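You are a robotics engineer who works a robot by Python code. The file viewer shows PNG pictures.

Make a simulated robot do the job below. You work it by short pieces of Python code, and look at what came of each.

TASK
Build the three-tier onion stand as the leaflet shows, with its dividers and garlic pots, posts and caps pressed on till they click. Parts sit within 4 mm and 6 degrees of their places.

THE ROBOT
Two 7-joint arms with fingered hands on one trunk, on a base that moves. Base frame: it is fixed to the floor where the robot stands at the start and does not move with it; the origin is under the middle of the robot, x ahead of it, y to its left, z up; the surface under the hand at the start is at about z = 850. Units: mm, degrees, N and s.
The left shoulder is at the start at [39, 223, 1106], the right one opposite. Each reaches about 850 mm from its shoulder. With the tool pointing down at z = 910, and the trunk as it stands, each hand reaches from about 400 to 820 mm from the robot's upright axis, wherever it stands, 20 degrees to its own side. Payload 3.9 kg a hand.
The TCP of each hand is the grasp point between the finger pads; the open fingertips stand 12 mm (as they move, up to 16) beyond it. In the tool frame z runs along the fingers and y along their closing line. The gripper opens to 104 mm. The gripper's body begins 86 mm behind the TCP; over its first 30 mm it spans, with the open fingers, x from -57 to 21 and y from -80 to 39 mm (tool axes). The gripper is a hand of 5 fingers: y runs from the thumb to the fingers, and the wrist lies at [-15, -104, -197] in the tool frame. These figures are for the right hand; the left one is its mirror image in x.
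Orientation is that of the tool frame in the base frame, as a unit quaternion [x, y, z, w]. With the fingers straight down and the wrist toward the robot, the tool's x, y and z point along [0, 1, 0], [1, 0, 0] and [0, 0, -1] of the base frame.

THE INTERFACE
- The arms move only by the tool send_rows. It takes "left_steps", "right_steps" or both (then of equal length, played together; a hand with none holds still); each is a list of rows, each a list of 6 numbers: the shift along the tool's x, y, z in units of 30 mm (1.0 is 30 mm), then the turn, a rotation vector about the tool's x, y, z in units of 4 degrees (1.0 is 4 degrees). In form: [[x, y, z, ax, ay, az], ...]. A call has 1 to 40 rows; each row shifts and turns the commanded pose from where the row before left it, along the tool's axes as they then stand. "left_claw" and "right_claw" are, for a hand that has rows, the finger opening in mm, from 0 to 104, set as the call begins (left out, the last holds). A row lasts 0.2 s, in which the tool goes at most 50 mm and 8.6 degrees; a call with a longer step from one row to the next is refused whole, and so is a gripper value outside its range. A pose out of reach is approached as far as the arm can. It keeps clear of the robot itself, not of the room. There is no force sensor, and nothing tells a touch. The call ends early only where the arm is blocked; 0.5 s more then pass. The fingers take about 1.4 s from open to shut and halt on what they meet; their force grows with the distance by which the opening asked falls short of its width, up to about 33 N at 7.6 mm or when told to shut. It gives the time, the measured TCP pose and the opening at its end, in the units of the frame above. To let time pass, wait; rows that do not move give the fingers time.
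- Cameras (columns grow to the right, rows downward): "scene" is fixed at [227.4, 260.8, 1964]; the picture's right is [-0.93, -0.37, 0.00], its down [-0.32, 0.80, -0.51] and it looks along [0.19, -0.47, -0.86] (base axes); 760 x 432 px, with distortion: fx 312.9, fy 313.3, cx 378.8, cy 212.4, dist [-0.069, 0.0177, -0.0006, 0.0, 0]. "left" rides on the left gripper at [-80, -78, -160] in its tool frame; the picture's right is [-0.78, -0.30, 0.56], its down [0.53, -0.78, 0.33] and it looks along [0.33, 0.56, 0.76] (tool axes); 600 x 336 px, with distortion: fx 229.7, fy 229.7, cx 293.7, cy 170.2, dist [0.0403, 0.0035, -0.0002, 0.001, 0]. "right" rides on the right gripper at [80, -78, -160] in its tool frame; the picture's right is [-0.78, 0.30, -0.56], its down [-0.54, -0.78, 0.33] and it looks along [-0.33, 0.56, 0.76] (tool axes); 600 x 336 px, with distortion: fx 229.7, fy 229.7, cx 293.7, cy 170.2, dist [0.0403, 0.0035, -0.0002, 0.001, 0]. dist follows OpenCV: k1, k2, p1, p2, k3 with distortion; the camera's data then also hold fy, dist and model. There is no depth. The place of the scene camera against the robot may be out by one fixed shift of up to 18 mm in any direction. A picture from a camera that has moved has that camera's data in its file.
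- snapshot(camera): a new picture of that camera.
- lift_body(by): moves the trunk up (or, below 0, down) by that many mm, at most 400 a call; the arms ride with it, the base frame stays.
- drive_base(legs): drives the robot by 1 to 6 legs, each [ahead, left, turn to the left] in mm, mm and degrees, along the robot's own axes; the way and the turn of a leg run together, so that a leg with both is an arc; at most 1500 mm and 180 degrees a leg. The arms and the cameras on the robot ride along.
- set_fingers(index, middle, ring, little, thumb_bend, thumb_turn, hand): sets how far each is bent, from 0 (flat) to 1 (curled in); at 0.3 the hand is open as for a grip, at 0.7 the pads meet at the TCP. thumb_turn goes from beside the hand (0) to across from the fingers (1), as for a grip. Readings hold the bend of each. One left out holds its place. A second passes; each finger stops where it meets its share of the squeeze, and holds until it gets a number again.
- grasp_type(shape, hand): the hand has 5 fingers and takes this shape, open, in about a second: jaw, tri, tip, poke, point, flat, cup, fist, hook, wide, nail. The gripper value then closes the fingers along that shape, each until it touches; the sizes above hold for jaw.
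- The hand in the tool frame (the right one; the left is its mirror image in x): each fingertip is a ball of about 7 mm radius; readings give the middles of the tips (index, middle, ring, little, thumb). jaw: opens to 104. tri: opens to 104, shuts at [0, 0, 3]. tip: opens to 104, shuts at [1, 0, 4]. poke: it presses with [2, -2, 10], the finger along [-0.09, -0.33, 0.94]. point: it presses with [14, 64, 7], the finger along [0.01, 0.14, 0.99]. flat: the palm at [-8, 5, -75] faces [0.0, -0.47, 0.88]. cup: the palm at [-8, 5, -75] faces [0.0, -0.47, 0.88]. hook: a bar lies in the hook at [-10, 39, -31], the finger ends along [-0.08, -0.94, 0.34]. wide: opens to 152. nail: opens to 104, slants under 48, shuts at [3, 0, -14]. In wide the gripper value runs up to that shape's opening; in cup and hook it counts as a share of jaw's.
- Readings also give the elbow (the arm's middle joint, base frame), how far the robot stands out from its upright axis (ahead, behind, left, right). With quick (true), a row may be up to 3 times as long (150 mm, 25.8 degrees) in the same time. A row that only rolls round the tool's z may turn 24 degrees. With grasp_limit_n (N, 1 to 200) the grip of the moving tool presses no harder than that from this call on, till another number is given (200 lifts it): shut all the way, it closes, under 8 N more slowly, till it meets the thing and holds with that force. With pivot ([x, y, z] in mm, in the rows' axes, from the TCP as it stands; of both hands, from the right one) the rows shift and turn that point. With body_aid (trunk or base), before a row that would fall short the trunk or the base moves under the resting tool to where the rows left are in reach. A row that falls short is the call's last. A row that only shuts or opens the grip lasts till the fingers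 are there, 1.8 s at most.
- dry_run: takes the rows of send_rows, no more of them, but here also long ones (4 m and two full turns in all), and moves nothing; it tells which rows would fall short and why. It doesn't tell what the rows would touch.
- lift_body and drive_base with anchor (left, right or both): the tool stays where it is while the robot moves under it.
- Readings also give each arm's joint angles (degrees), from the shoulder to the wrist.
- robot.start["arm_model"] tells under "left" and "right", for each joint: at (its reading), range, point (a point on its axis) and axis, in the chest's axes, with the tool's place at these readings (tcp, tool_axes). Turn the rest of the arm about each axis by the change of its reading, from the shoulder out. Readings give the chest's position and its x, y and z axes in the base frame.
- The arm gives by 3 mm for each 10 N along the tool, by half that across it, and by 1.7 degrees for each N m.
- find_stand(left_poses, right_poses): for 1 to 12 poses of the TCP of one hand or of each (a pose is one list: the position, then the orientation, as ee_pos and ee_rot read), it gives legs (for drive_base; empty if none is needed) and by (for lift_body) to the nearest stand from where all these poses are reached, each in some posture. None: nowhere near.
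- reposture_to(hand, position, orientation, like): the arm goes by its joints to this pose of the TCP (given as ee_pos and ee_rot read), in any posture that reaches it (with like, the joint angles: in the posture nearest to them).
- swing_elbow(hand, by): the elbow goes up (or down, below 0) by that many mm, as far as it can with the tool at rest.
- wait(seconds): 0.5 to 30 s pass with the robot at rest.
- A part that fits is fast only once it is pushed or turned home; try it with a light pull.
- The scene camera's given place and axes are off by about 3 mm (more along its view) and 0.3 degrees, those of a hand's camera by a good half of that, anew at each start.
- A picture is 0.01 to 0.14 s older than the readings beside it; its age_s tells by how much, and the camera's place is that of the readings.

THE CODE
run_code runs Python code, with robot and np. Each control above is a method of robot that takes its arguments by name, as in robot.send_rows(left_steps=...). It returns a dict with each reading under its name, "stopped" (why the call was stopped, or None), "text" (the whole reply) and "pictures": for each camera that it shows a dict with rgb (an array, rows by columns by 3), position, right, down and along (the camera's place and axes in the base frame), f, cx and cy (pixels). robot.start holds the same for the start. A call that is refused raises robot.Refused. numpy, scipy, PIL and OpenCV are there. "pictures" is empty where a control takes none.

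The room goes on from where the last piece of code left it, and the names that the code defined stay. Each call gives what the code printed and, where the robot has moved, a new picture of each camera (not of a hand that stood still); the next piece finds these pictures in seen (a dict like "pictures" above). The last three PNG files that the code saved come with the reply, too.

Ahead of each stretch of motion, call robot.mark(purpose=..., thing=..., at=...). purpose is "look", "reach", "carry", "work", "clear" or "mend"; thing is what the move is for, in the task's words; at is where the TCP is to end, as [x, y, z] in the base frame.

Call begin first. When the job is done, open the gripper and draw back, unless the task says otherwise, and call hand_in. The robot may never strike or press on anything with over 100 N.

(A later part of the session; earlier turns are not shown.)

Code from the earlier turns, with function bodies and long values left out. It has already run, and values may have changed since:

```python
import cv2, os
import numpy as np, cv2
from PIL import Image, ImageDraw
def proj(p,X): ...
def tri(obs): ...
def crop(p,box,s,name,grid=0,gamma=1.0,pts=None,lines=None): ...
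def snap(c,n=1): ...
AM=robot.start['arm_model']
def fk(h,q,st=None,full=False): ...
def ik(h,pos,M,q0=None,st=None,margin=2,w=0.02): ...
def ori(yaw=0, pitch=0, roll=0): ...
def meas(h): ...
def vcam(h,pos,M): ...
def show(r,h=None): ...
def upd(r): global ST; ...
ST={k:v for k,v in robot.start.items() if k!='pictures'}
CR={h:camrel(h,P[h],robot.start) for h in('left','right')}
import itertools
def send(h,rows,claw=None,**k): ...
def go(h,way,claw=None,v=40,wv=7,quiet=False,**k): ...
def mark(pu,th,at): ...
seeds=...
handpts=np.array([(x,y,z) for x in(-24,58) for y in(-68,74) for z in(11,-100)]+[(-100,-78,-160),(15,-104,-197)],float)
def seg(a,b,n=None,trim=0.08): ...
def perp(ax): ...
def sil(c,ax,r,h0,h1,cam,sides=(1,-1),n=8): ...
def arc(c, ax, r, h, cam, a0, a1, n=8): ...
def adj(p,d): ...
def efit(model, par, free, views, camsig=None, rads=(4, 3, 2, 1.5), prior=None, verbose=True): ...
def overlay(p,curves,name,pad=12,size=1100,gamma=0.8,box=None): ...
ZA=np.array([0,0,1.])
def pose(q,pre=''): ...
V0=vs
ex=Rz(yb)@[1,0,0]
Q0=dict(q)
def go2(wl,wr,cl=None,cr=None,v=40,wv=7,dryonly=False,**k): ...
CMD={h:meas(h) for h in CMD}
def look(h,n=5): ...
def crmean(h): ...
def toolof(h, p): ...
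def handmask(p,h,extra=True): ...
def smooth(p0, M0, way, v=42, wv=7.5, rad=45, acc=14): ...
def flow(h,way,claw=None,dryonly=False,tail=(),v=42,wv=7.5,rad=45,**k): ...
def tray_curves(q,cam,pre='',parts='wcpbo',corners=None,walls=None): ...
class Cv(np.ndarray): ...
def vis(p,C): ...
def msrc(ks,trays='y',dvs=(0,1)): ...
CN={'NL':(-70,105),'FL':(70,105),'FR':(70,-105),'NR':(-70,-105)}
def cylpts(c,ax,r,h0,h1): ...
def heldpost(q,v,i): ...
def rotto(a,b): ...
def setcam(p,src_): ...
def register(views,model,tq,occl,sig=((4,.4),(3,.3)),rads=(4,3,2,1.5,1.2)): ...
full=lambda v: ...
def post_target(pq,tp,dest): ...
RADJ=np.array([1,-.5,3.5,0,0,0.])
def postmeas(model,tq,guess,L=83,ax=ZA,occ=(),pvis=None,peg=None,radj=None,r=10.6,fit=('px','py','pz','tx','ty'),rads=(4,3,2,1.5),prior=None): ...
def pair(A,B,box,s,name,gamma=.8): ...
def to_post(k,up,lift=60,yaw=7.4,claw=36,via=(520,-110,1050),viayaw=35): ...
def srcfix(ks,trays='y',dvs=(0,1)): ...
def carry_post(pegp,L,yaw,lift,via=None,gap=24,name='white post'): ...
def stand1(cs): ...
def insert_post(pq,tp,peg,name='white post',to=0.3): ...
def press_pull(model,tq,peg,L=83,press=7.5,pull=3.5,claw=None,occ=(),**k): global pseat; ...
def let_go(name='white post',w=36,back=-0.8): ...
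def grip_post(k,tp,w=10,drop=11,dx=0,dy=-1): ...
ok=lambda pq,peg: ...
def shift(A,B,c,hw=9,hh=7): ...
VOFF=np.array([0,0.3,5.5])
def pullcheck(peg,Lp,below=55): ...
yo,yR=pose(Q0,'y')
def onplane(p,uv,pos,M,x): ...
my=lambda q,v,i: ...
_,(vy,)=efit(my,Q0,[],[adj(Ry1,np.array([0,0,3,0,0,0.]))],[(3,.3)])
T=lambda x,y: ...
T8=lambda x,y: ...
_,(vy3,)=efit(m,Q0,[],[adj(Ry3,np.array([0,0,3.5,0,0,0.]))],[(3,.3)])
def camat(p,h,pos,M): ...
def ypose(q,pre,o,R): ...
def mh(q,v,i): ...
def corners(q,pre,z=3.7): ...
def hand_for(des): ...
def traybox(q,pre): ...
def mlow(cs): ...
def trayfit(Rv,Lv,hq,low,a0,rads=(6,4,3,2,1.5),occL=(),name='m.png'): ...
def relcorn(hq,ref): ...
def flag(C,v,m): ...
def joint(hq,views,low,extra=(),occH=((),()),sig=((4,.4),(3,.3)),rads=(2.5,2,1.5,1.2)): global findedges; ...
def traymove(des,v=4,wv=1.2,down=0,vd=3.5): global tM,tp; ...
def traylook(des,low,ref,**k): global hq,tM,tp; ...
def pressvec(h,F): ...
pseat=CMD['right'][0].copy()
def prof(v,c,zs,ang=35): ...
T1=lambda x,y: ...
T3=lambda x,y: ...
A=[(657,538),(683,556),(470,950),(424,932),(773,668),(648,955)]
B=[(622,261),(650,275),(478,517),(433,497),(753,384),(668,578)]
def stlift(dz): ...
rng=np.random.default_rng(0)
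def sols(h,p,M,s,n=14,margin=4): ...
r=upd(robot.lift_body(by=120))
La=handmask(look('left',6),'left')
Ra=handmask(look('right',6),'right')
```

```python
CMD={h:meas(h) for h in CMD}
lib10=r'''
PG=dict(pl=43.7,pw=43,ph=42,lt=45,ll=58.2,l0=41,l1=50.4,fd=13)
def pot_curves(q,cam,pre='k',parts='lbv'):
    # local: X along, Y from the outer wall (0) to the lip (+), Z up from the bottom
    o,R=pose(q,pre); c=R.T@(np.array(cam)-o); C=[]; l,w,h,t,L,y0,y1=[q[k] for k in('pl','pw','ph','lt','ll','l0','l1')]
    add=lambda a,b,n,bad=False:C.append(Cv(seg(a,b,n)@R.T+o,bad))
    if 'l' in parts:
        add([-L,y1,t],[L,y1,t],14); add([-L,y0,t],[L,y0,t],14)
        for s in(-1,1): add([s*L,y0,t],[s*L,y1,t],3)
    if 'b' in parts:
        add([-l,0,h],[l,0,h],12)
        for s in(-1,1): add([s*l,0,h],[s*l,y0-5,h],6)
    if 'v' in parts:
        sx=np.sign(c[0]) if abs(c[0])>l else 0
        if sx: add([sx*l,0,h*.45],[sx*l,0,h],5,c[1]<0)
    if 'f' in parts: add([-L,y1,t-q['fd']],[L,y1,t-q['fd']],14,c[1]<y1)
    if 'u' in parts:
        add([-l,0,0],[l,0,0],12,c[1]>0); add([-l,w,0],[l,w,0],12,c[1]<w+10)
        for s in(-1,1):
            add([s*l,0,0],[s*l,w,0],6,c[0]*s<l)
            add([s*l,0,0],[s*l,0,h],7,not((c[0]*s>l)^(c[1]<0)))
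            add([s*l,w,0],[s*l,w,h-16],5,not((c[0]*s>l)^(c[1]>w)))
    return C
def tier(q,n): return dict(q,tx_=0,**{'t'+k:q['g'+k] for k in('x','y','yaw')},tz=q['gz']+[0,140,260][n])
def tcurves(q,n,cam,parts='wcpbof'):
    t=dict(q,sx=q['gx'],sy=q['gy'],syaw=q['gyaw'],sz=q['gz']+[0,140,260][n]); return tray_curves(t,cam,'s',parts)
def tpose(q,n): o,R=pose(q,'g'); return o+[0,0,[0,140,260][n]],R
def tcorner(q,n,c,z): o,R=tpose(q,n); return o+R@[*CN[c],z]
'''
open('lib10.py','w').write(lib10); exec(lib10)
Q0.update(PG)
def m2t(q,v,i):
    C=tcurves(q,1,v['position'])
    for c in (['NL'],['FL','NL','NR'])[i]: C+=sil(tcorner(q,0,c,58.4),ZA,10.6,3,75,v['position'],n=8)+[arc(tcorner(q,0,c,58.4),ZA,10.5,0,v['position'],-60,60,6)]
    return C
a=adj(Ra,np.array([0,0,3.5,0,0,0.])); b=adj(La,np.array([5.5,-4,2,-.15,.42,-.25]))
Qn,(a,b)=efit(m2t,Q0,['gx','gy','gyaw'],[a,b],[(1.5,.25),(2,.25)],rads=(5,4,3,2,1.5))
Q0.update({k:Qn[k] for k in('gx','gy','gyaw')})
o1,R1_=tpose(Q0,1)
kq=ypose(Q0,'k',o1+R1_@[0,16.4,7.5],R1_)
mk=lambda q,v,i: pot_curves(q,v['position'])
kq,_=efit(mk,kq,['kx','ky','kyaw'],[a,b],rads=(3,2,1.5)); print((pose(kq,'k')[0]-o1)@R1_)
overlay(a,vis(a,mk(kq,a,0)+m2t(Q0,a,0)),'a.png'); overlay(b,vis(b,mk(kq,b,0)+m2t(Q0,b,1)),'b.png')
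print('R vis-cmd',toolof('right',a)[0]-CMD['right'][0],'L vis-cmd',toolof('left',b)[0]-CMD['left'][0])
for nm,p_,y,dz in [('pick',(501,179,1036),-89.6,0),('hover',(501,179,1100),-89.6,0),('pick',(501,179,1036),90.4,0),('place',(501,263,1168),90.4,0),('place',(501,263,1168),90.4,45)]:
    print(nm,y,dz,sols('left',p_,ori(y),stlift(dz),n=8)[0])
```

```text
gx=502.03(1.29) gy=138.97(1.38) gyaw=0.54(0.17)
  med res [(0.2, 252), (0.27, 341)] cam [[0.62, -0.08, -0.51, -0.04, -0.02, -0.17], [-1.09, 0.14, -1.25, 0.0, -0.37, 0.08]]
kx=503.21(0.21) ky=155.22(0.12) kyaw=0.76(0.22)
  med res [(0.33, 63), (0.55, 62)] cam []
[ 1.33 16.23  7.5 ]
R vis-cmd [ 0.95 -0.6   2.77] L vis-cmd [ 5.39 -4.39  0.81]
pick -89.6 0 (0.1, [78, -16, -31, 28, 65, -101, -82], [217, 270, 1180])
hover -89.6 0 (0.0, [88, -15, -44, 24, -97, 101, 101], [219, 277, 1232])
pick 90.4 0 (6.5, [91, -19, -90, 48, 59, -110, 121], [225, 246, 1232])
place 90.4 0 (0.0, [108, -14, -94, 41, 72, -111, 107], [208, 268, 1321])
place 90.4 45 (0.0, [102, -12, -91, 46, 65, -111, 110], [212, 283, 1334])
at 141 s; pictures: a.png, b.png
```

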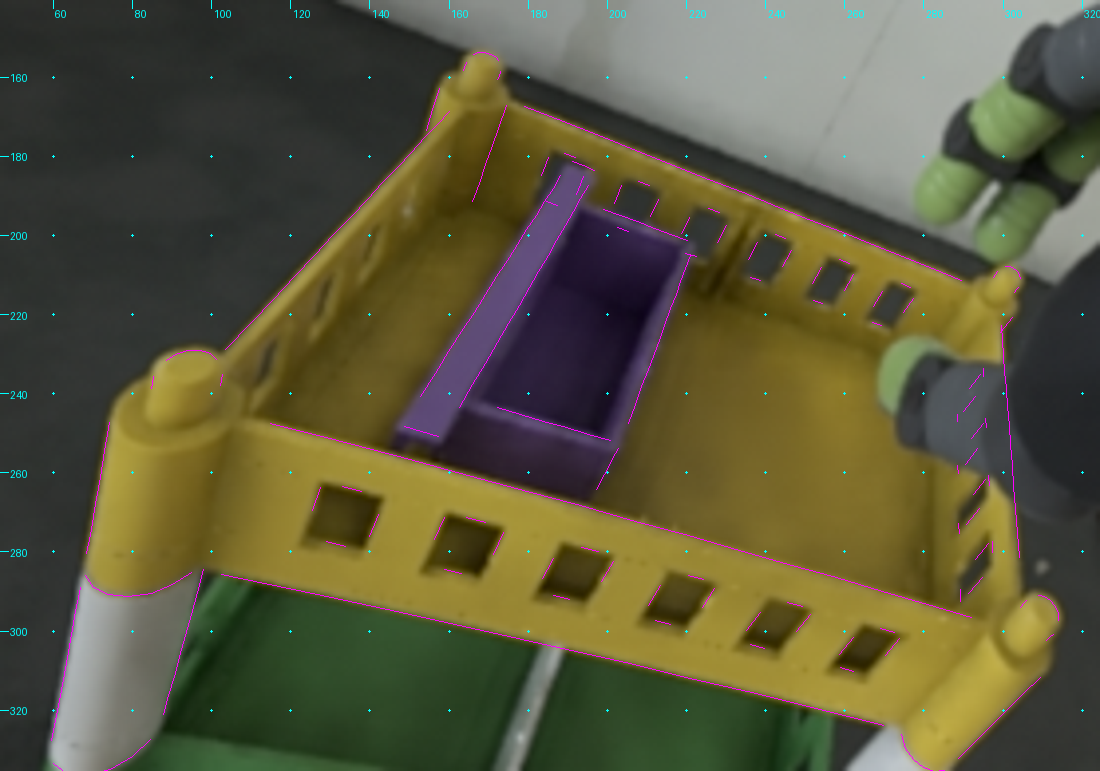

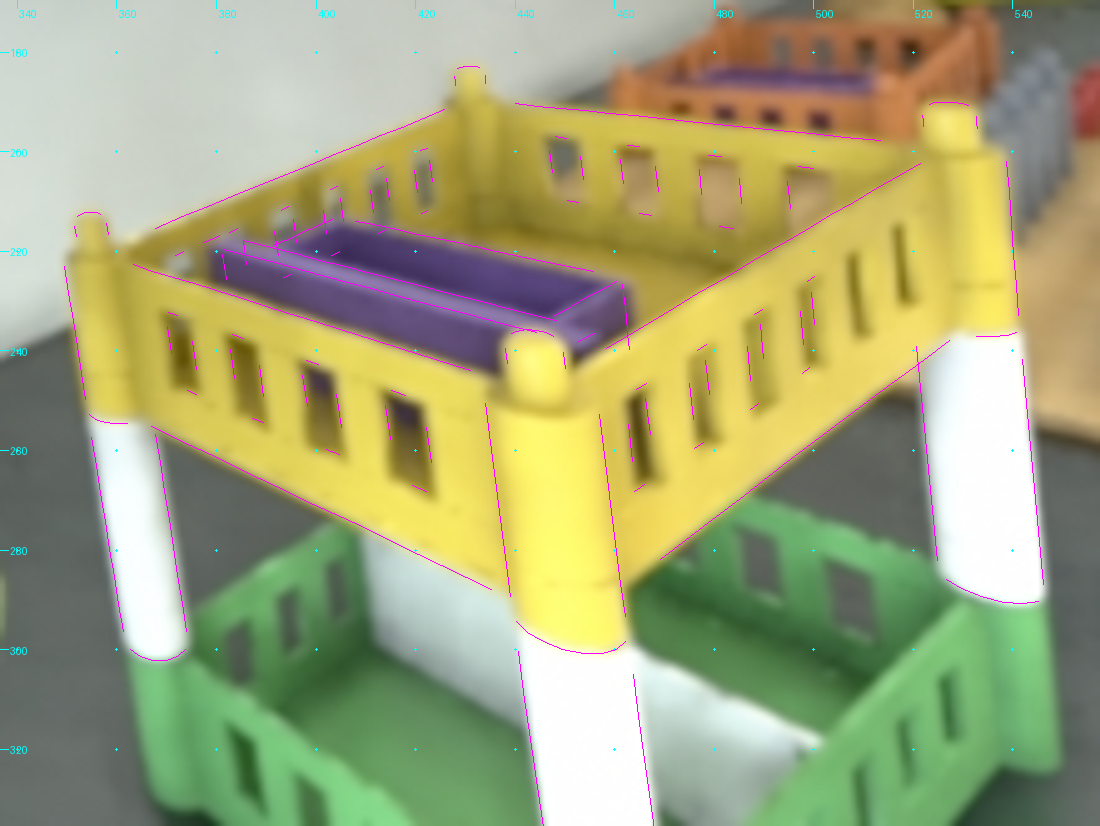

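```python
for h in CR: CR[h]=crmean(h)
print(CR['left'][0],CR['right'][0])
tips=np.array(ST['left_fingertips']); v=dict(La); v.update({k:x for k,x in vcam('left',np.zeros(3),np.eye(3)).items() if k in('position','right','down','along')})
def circ(v,c,r):
    d=c-v['position']; u,w=perp(d/np.linalg.norm(d)); t=np.linspace(0,2*np.pi,30); return c+r*(np.cos(t)[:,None]*u+np.sin(t)[:,None]*w)
crop(v,(235,130,345,315),6,'t1.png',gamma=.7,lines=[circ(v,t,7) for t in tips])
v2=dict(v,position=v['position']+[0,0.5,5]); crop(v2,(235,130,345,315),6,'t2.png',gamma=.7,lines=[circ(v2,t,7) for t in tips])
A,B=Image.open('t1.png'),Image.open('t2.png'); W=Image.new('RGB',(A.width*2,A.height)); W.paste(A,(0,0)); W.paste(B,(A.width,0)); W.save('a.png'); os.remove('t1.png'); os.remove('t2.png')
ko,kR=pose(kq,'k'); kyaw=kq['kyaw']
hovL=ko+kR@[0,25.2,45+42]+[0,0,-3]
wl=[(np.array([455,370,1160.]),ori(-60,35,-15)),(hovL+[0,20,35],ori(kyaw-90)),(hovL,ori(kyaw-90))]
hovD=np.array([Q0['v0x'],Q0['v0y'],935.-3])
wr=[(np.array([530,20,1150.]),ori(5,15)),(np.array([490,-230,1030.]),ori(7.4)),(hovD+[0,0,25],ori(7.4)),(hovD,ori(7.4))]
def flow2(wl,wr,delay=(0,0),**k):
    L=[(p,M,50) for p,M in smooth(*CMD['left'],wl,rad=40)]; Rr=[(p,M,50) for p,M in smooth(*CMD['right'],wr,rad=40)]
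    L=[(*CMD['left'],50)]*delay[0]+L; Rr=[(*CMD['right'],50)]*delay[1]+Rr
    return go2(L,Rr,wv=8.5,**k)
print(flow2(wl,wr,delay=(2,0),dryonly=True))
print(flow('left',wl+[(hovL-[0,0,52],None)],dryonly=True))
```

```text
[ -81.12  -77.62 -160.35] [  79.75  -77.5  -160.7 ]
every row is in reach
left fingertips at the last pose, as now bent (base frame): [[498.0, 119.0, 1082.0], [515.0, 119.0, 1081.0], [532.0, 118.0, 1085.0], [547.0, 121.0, 1104.0], [502.0, 237.0, 1083.0]]
right fingertips at the last pose, as now bent (base frame): [[487.0, -271.0, 928.0], [489.0, -288.0, 928.0], [465.0, -307.0, 988.0], [466.0, -319.0, 994.0], [449.0, -284.0, 929.0]]
(15, 'every row is in reach\nleft fingertips at the last pose, as now bent (base frame): [[498.0, 119.0, 1030.0], [515.0, 119.0, 1029.0], [532.0, 118.0, 1033.0], [547.0, 121.0, 1052.0], [502.0, 237.0, 1031.0]]')
at 141 s; pictures: scene, a.png
```

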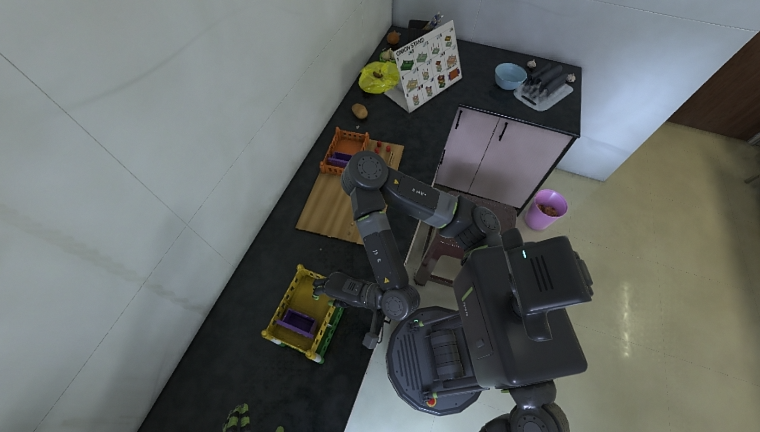

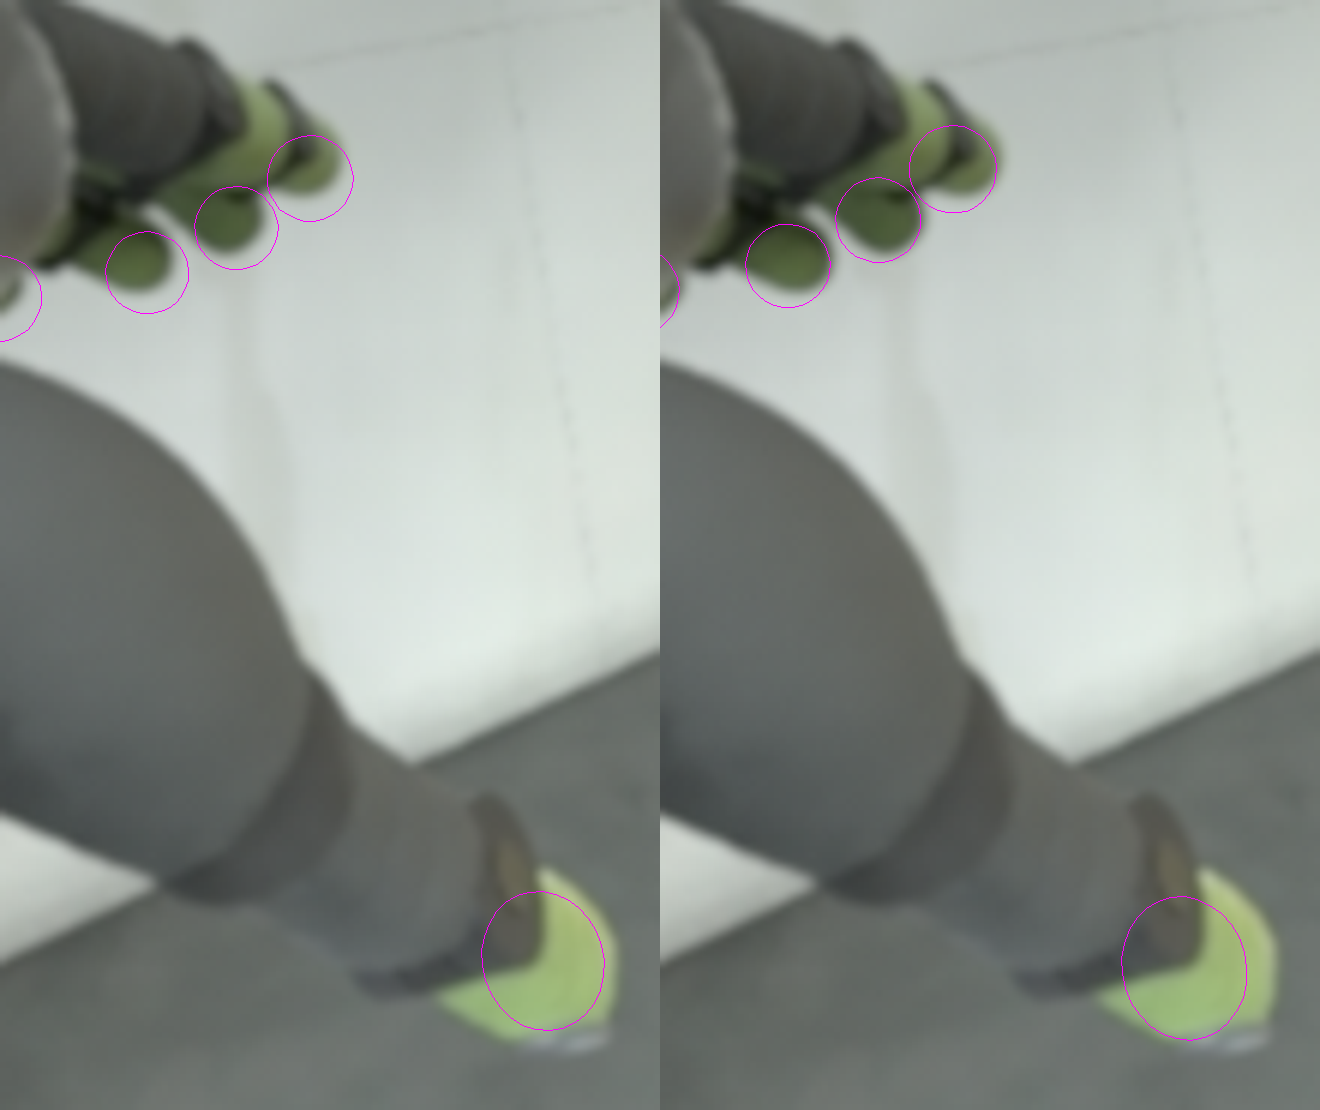

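```python
CRL0=CR['left']; CR['left']=(CRL0[0]+[0,1,4],CRL0[1])
mark('reach','garlic pot',hovL)
upd(robot.grasp_type(shape='tri',hand='left'))
flow2(wl,wr,delay=(2,0),cl=64,cr=26); print(ST['left_fingertips'])
La=handmask(look('left',6),'left'); Ra=handmask(look('right',6),'right')
b=camat(La,'left',CMD['left'][0]+[0,0,3],CMD['left'][1])
mt=lambda q,v,i: tcurves(q,1,v['position'])
_,(b,)=efit(mt,Q0,[],[b],[(4,.4)],rads=(6,4,3,2,1.5))
kq2,_=efit(mk,kq,['kx','ky','kyaw'],[b],rads=(3,2,1.5))
tl,tlM=toolof('left',b); print('L vis-cmd',tl-CMD['left'][0],'tool in pot',(tl-ko)@kR)
overlay(b,vis(b,mk(kq,b,0)+mt(Q0,b,0)),'b.png',size=1200)
m=msrc([4,5,6,7],'',(0,1))
_,(va,)=efit(m,Q0,[],[adj(Ra,np.array([0,0,3.2,0,0,0]))],[(3,.3)])
tr=toolof('right',va)[0]; print('R vis-cmd',tr-CMD['right'][0])
overlay(va,vis(va,m(Q0,va,0)),'a.png',box=(130,80,400,336))
```

```text
left pos [ 503.6  177.7 1084.4] err [ 0.73 -2.72  1.4 ] rot err [ 0.12 -0.11  0.16] w 64.3 q [91, -11, -67, 25, 106, -94, -80]
right pos [ 468.7 -282.7  933.2] err [-0.86 -1.75  1.2 ] rot err [ 0.01 -0.16 -0.18] w 25.4 q [117, 124, -128, 133, 44, -60, 44]
t 145.9 stopped: None
[[-9.3, 38.2, 4.2], [8.5, 39.0, 4.1], [25.3, -7.2, -54.8], [37.6, -7.3, -62.0], [-0.3, -40.0, 3.1]]

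  med res [(0.36, 165)] cam [[2.32, -2.58, 0.18, -0.2, -0.3, 0.34]]
kx=503.56(0.20) ky=155.42(0.13) kyaw=0.01(0.27)
  med res [(0.18, 39)] cam []
L vis-cmd [ 3.57 -2.63  3.87] tool in pot [ 3.54 22.52 87.87]

  med res [(0.06, 54)] cam [[-0.09, -1.76, 0.39, -0.04, 0.04, -0.23]]
R vis-cmd [-0.31 -2.06  3.2 ]
at 146 s; pictures: scene, right, left, b.png, a.png
```

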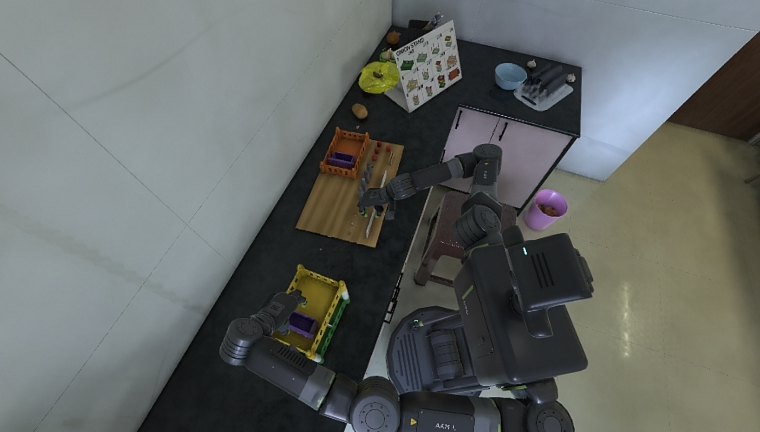

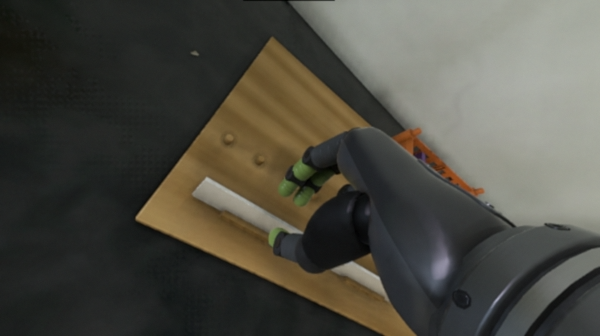

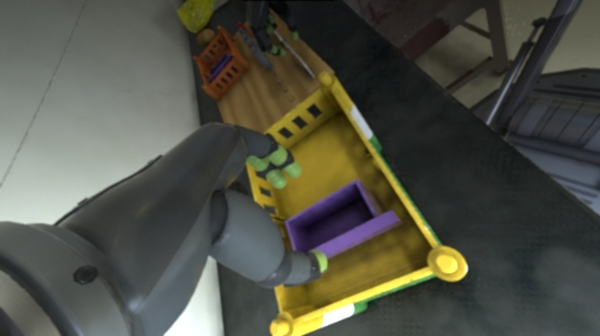

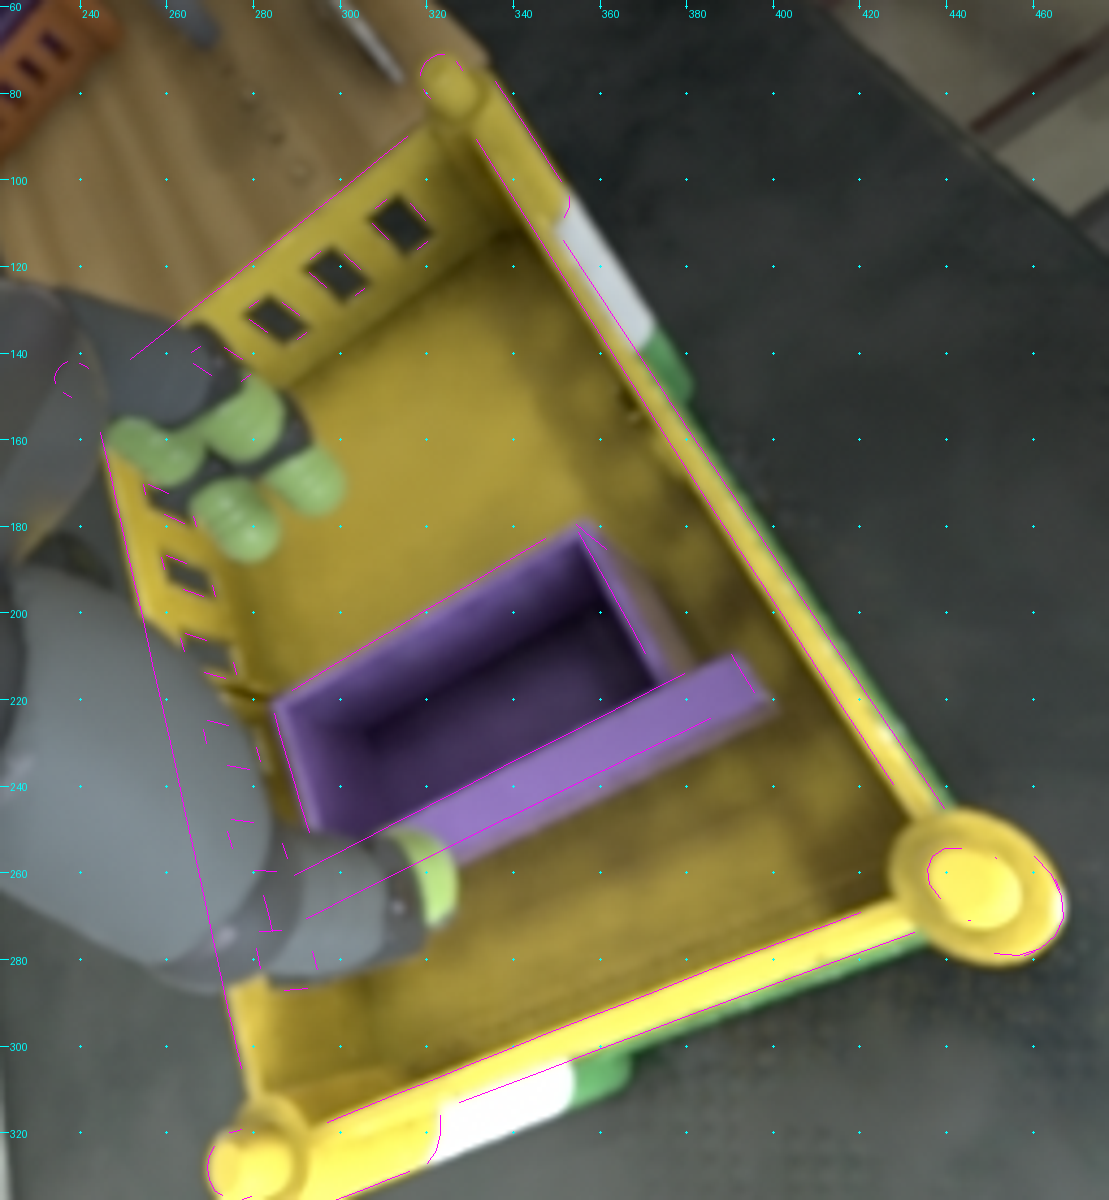

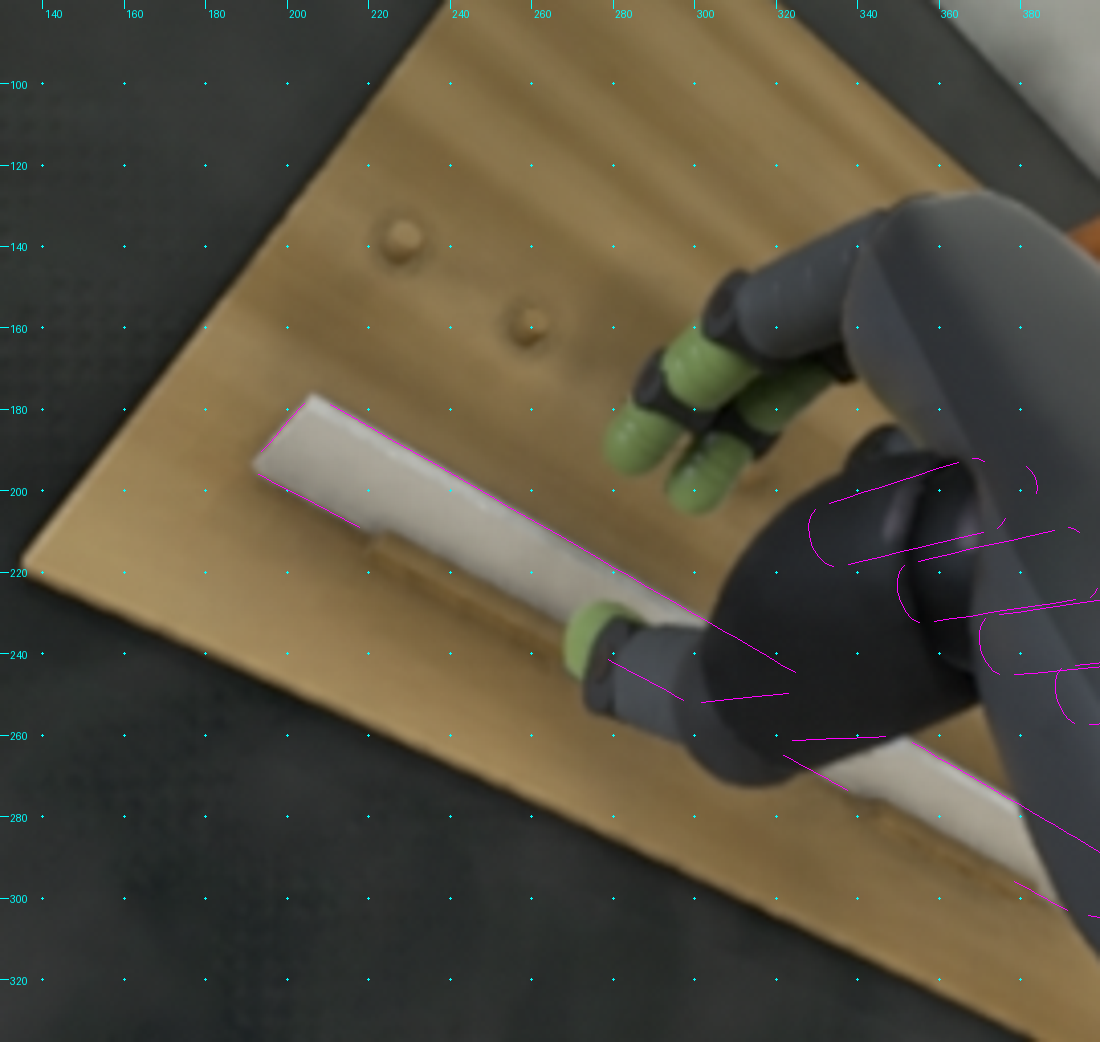

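```python
gl=ko+kR@[0,24.4,38.8]-(tl-CMD['left'][0]); gr=np.array([Q0['v0x'],Q0['v0y'],903.5])+1.8*ex-(tr-CMD['right'][0])
mark('reach','garlic pot',gl)
go2([(gl+[0,0,8],ori(0.4-90),14),(gl,None)],[(gr+[0,0,8],None,8),(gr,None)])
r=upd(robot.send_rows(left_steps=[[0.]*6],right_steps=[[0.]*6],left_claw=41,right_claw=0)); show(r); print(ST['left_fingertips'],ST['right_fingertips'])
La=handmask(look('left',6),'left')
b=camat(La,'left',tl+gl-hovL,tlM)
overlay(b,vis(b,mk(kq,b,0)+mt(Q0,b,0)),'b.png',box=(230,110,440,300),size=1100)
```

```text
left pos [ 499.7  180.1 1034.8] err [ 0.39 -2.15  0.87] rot err [ 0.23  0.   -0.06] w 64.3 q [89, -8, -81, 30, 118, -88, -82]
right pos [ 469.7 -278.1  901.4] err [-1.95  0.55  1.1 ] rot err [-0.16 -0.01 -0.02] w 25.4 q [118, 123, -135, 131, 39, -56, 46]
t 147.2 stopped: None
left pos [ 499.4  178.8 1034.8] err [ 0.09 -3.45  0.87] rot err [ 0.23  0.   -0.06] w 44.8 q [89, -8, -81, 30, 118, -88, -82]
right pos [ 470.2 -278.4  901.2] err [-1.45  0.25  0.9 ] rot err [ 0.01 -0.16 -0.18] w 0.3 q [118, 123, -135, 131, 39, -56, 46]
t 149.0 stopped: None
[[-8.4, 31.2, 4.8], [7.5, 31.2, 4.6], [23.8, -6.1, -64.3], [36.0, -6.4, -69.5], [-0.2, -31.5, 2.6]] [[9.8, 4.2, 5.0], [-8.4, 5.6, 2.2], [-25.1, -6.6, -60.1], [-36.9, -7.4, -67.0], [0.8, -7.1, 2.4]]
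at 149 s; pictures: scene, right, left, b.png
```

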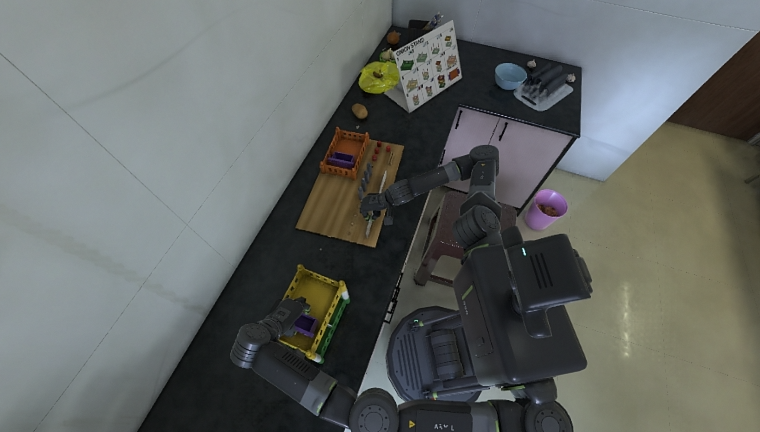

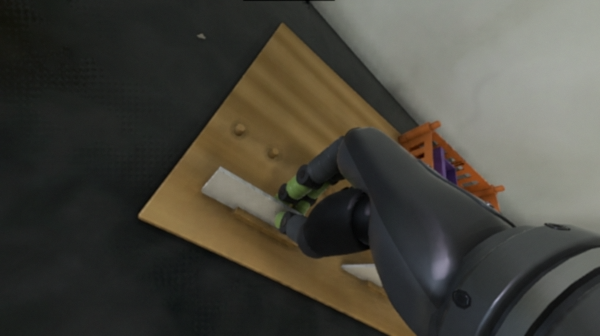

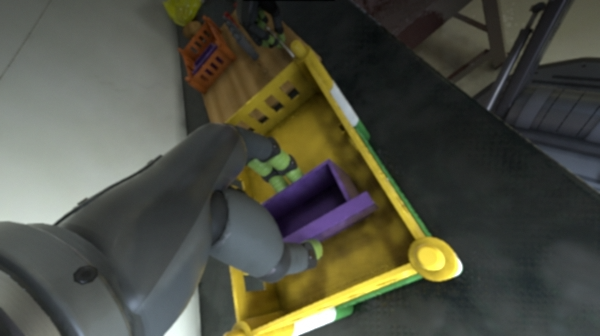

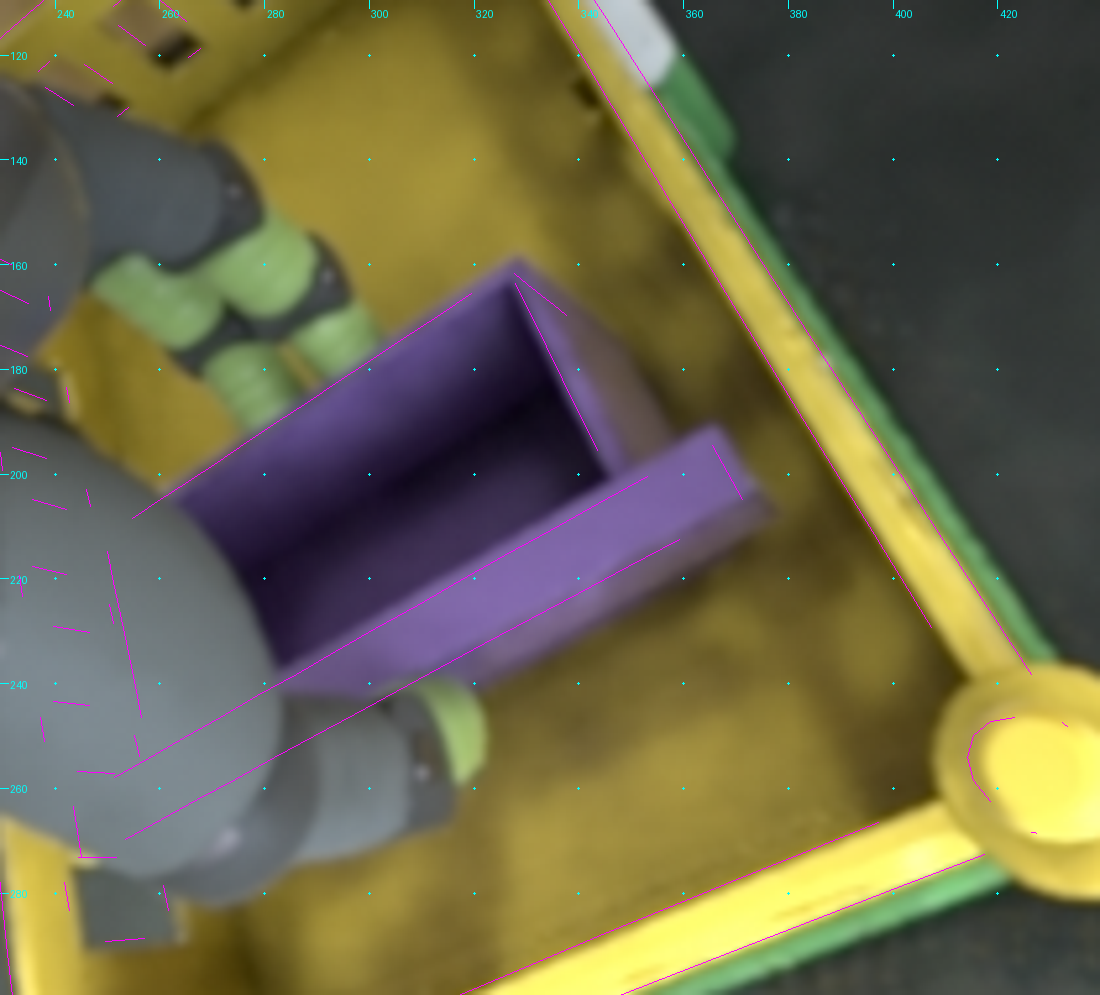

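```python
box2=np.array([(x,y,z) for x in(425,580) for y in(25,250) for z in (995,1190)],float)
hp2=np.vstack([handpts[handpts[:,1]<70],[(x,y,z) for x in(-58,58) for y in(-25,25) for z in(-5,40)],[(x,55,-30) for x in(-18,58)]])
res=[]
for yaw,pitch,roll,x,y,z in itertools.product((-55,-45,-35,-25),(25,40,55),(-35,-20,-5),(400,440,480),(410,440,480),(1120,1160,1200,1240)):
    M=ori(yaw,pitch,roll); pos=np.array([x,y,z],float); c=vcam('left',pos,M); uv=proj(c,box2)
    hp=pos+hp2@M.T
    if hp[:,1].min()<350: continue
    if uv[:,0].min()<378 or uv[:,0].max()>592 or uv[:,1].min()<8 or uv[:,1].max()>330: continue
    q_,e_=ik('left',pos,M,[53,17,-2,61,101,-81,-41],None,margin=8)
    if e_<2 and q_[3]>25: res.append((round(np.linalg.norm(c['position']-[502,139,1100])),yaw,pitch,roll,pos,c['position'].round(),q_.round(),uv.min(0).round(),uv.max(0).round()))
res.sort(key=lambda a:a[0])
for r_ in res[:10]: print(r_)
```

```text
(506, -35, 40, -20, array([ 440.,  480., 1240.]), array([ 280.,  529., 1334.]), array([ 76.,  23., -10.,  46.,  92., -88., -37.]), array([380.,  93.]), array([588., 286.]))
at 149 s; pictures: none, as the robot has not moved
```

```python
box2=np.array([(x,y,z) for x in(428,576) for y in(28,249) for z in (1040,1110,1195)],float)
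occ=np.array([(0,120),(240,118),(305,160),(330,152),(368,186),(380,210),(330,245),(322,268),(280,292),(0,336)],np.float32)
res=[]
for yaw,pitch,roll,x,y,z in itertools.product((-55,-45,-35,-25),(25,40,55,70),(-35,-20,-5),(380,420,460),(400,430,460),(1120,1160,1200,1240)):
    M=ori(yaw,pitch,roll); pos=np.array([x,y,z],float); c=vcam('left',pos,M); uv=proj(c,box2)
    hp=pos+hp2@M.T
    if hp[:,1].min()<345: continue
    if uv[:,0].max()>588 or uv[:,1].min()<8 or uv[:,1].max()>325: continue
    if max(cv2.pointPolygonTest(occ,(float(a_),float(b_)),True) for a_,b_ in uv)>-6: continue
    q_,e_=ik('left',pos,M,[53,17,-2,61,101,-81,-41],None,margin=8)
    if e_<2 and q_[3]>25: res.append((round(np.linalg.norm(c['position']-[502,139,1100])),yaw,pitch,roll,pos,c['position'].round(),q_.round(),uv.min(0).round(),uv.max(0).round()))
res.sort(key=lambda a:a[0])
for r_ in res[:14]: print(r_)
```

```text
(452, -25, 25, -35, array([ 380.,  430., 1120.]), array([ 256.,  484., 1256.]), array([ 53.,  28.,  -9.,  74.,  91., -88., -13.]), array([335.,  36.]), array([549., 186.]))
(455, -45, 55, -5, array([ 460.,  460., 1160.]), array([ 283.,  526., 1194.]), array([ 65.,  18.,  -2.,  43., 101., -87., -67.]), array([357.,  33.]), array([585., 212.]))
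(462, -45, 55, -20, array([ 460.,  460., 1160.]), array([ 291.,  534., 1213.]), array([ 66.,  18.,  -3.,  39., 101., -86., -54.]), array([367.,  87.]), array([575., 253.]))
(462, -35, 25, -35, array([ 380.,  430., 1120.]), array([ 267.,  505., 1256.]), array([ 60.,  26., -12.,  62.,  95., -96., -23.]), array([309.,  38.]), array([483., 178.]))
(464, -35, 40, -5, array([ 420.,  430., 1240.]), array([ 247.,  460., 1317.]), array([ 65.,  24.,  -8.,  74.,  89., -83., -34.]), array([355.,  38.]), array([577., 239.]))
(467, -35, 25, -20, array([ 460.,  460., 1200.]), array([ 327.,  506., 1330.]), array([ 85.,  18., -18.,  31.,  85., -94., -43.]), array([357.,  20.]), array([566., 208.]))
(468, -45, 40, -5, array([ 460.,  460., 1200.]), array([ 295.,  520., 1277.]), array([ 77.,  19., -11.,  40.,  93., -91., -59.]), array([348.,  15.]), array([543., 199.]))
(468, -35, 25, -35, array([ 420.,  460., 1120.]), array([ 307.,  535., 1256.]), array([ 72.,  21., -15.,  37.,  90., -97., -36.]), array([337.,  35.]), array([526., 182.]))
(471, -25, 25, -35, array([ 420.,  460., 1160.]), array([ 296.,  514., 1296.]), array([ 67.,  25., -13.,  55.,  89., -91., -19.]), array([360.,  60.]), array([586., 216.]))
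(473, -35, 55, -5, array([ 380.,  460., 1120.]), array([ 194.,  494., 1154.]), array([ 40.,  23.,   7.,  78., 100., -78., -54.]), array([344.,  10.]), array([566., 186.]))
(475, -55, 70, -35, array([ 460.,  460., 1160.]), array([ 298.,  558., 1191.]), array([ 68.,  15.,   3.,  26., 107., -89., -50.]), array([364., 178.]), array([545., 324.]))
(475, -25, 25, -35, array([ 380.,  460., 1120.]), array([ 256.,  514., 1256.]), array([ 57.,  29., -10.,  66.,  92., -90., -18.]), array([348.,  34.]), array([563., 180.]))
(476, -45, 70, -35, array([ 420.,  460., 1160.]), array([ 243.,  528., 1191.]), array([ 48.,  18.,   7.,  63., 107., -76., -34.]), array([374., 179.]), array([583., 323.]))
(479, -35, 40, -20, array([ 380.,  460., 1120.]), array([ 220.,  509., 1214.]), array([ 50.,  28.,  -3.,  71.,  96., -85., -36.]), array([334.,  17.]), array([518., 178.]))
at 149 s; pictures: none, as the robot has not moved
```

```python
OBS2=(np.array([445,445,1165.]),ori(-43,52,-18))
c=vcam('left',*OBS2); uv=proj(c,box2); print(uv.min(0),uv.max(0),max(cv2.pointPolygonTest(occ,(float(a_),float(b_)),True) for a_,b_ in uv),(OBS2[0]+hp2@OBS2[1].T).min(0))
pl=CMD['left'][0]; pr=CMD['right'][0]; o1,R1_=tpose(Q0,1)
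wl=[(pl+[0,0,100],None),(np.array([475,330,1160.]),ori(-68,20,-6)),OBS2]
tg=o1+[0,1.5,58.2+20+40-3.3]; yw=Q0['gyaw']+90
wr=[(pr+[0,0,90],None),(np.array([490,-130,1130.]),ori(45)),(tg+[0,-25,30],ori(yw)),(tg,ori(yw))]
t=flow2(wl,wr,dryonly=True); print(t)
if t.startswith('every'):
    mark('carry','divider',tg)
    flow2(wl,wr); print(ST['left_fingertips'],ST['right_fingertips'])
    La=handmask(look('left',6),'left'); Ra=handmask(look('right',6),'right')
```

```text
[354.1   76.62] [560.54 246.67] -1.0823332772633325 [ 260.61  371.55 1089.67]
every row is in reach
left fingertips at the last pose, as now bent (base frame): [[459.0, 425.0, 1191.0], [470.0, 437.0, 1186.0], [427.0, 503.0, 1193.0], [432.0, 515.0, 1193.0], [427.0, 447.0, 1142.0]]
right fingertips at the last pose, as now bent (base frame): [[491.0, 144.0, 1102.0], [510.0, 145.0, 1104.0], [526.0, 134.0, 1167.0], [537.0, 134.0, 1173.0], [501.0, 133.0, 1105.0]]
left pos [ 443.1  441.1 1167.5] err [-1.9 -3.9  2.5] rot err [ 0.04 -0.06 -0.07] w 44.7 q [68, 37, -46, 57, 140, -65, -56]
right pos [ 500.5  140.2 1107.6] err [-1.53 -0.27  1.2 ] rot err [0.   0.   0.15] w 0.3 q [109, 45, -102, 94, 112, -54, -15]
t 153.7 stopped: None
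[[-8.8, 30.4, 3.5], [8.4, 29.8, 3.7], [24.7, -4.7, -65.5], [36.2, -6.1, -69.6], [-0.2, -30.2, 2.9]] [[8.2, 4.2, 4.3], [-8.0, 4.9, 2.3], [-24.6, -4.6, -65.8], [-37.6, -6.2, -70.7], [0.8, -7.1, 2.4]]
at 154 s; pictures: scene, right, left
```

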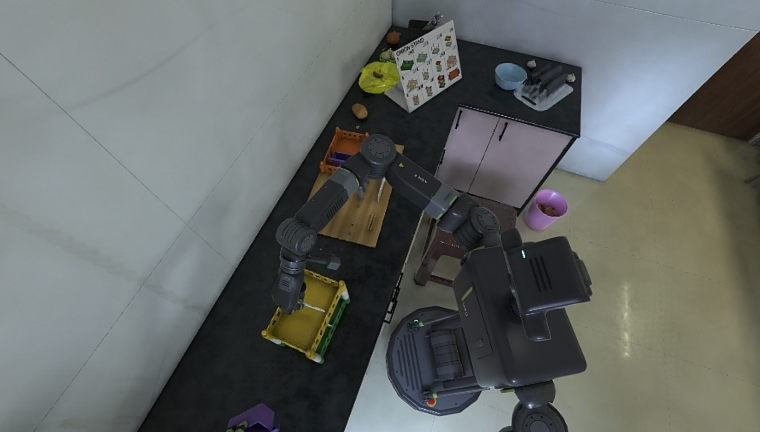

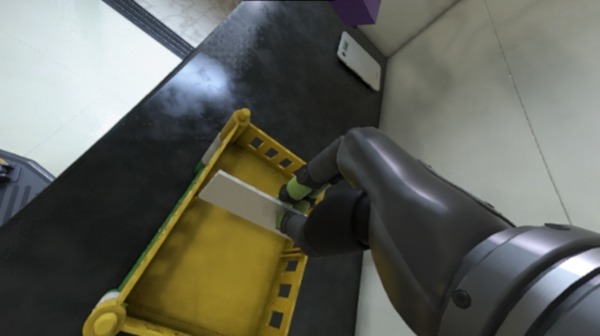

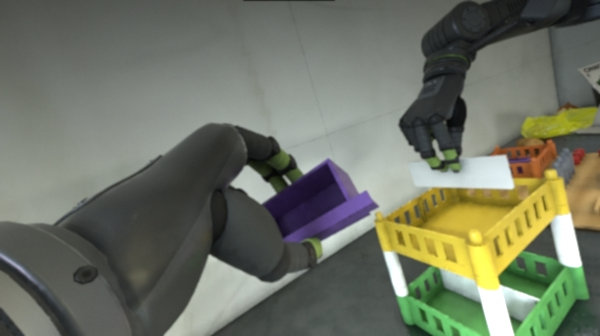

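```python
import os
import inspect
print({k:round(float(v),2) for k,v in Q0.items()}); print(VOFF,RADJ,CN)
crop(Ra,(0,0,600,336),2,'a.png',grid=20,gamma=.8); crop(La,(0,0,600,336),2,'b.png',grid=20,gamma=.8)
S_=snap('scene',4); crop(S_,(200,60,700,400),2.5,'c.png',grid=20,gamma=.8)
```

```text
{'a': 70.0, 'b': 105.0, 'rc': 10.53, 'hw': 58.09, 'rp': 5.32, 'hp': 71.71, 'wo': 1.65, 'wt': 3.0, 'wp': 27.47, 'ww': 14.11, 'w0': 20.13, 'w1': 47.25, 'ox': 706.26, 'oy': -551.27, 'oz': 859.12, 'oyaw': 7.41, 'yx': 672.96, 'yy': -294.34, 'yz': 859.12, 'yyaw': 7.41, 'gx': 502.03, 'gy': 138.97, 'gz': 851.5, 'gyaw': 0.54, 'zb': 3.32, 'ch': 1.2, 'bz': 863.11, 'wx': 531.5, 'wy': -206.5, 'wr': 10.57, 'wL': 83.13, 'gr': 10.62, 'gL': 63.36, 'pit': 43.0, 'cr': 9.98, 'cL': 23.52, 'dt': 3.1, 'dl': 135.43, 'dh': 49.01, 'd2x': 492.0, 'd2y': -448.0, 'dpit': 168.0, 'php': 15.0, 'p0x': 533.41, 'p0y': -204.57, 'p1x': 538.97, 'p1y': -247.29, 'p2x': 544.34, 'p2y': -289.99, 'p3x': 549.87, 'p3y': -332.68, 'p4x': 554.86, 'p4y': -374.94, 'p5x': 560.36, 'p5y': -417.38, 'p6x': 565.8, 'p6y': -459.93, 'p7x': 571.12, 'p7y': -502.52, 'v0x': 469.56, 'v0y': -280.95, 'v1x': 491.09, 'v1y': -448.6, 'v2x': 512.78, 'v2y': -616.24, 'c0x': 582.01, 'c0y': -587.17, 'c1x': 587.44, 'c1y': -629.66, 'c2x': 592.68, 'c2y': -672.15, 'c3x': 543.33, 'c3y': -660.1, 'wp2': 24.42, 'ww2': 12.59, 'zc': 3.4, 'pl': 43.7, 'pw': 43.0, 'ph': 42.0, 'lt': 45.0, 'll': 58.2, 'l0': 41.0, 'l1': 50.4, 'fd': 13.0}
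[0.  0.3 5.5] [ 1.  -0.5  3.5  0.   0.   0. ] {'NL': (-70, 105), 'FL': (70, 105), 'FR': (70, -105), 'NR': (-70, -105)}
at 154 s; pictures: a.png, b.png, c.png
```

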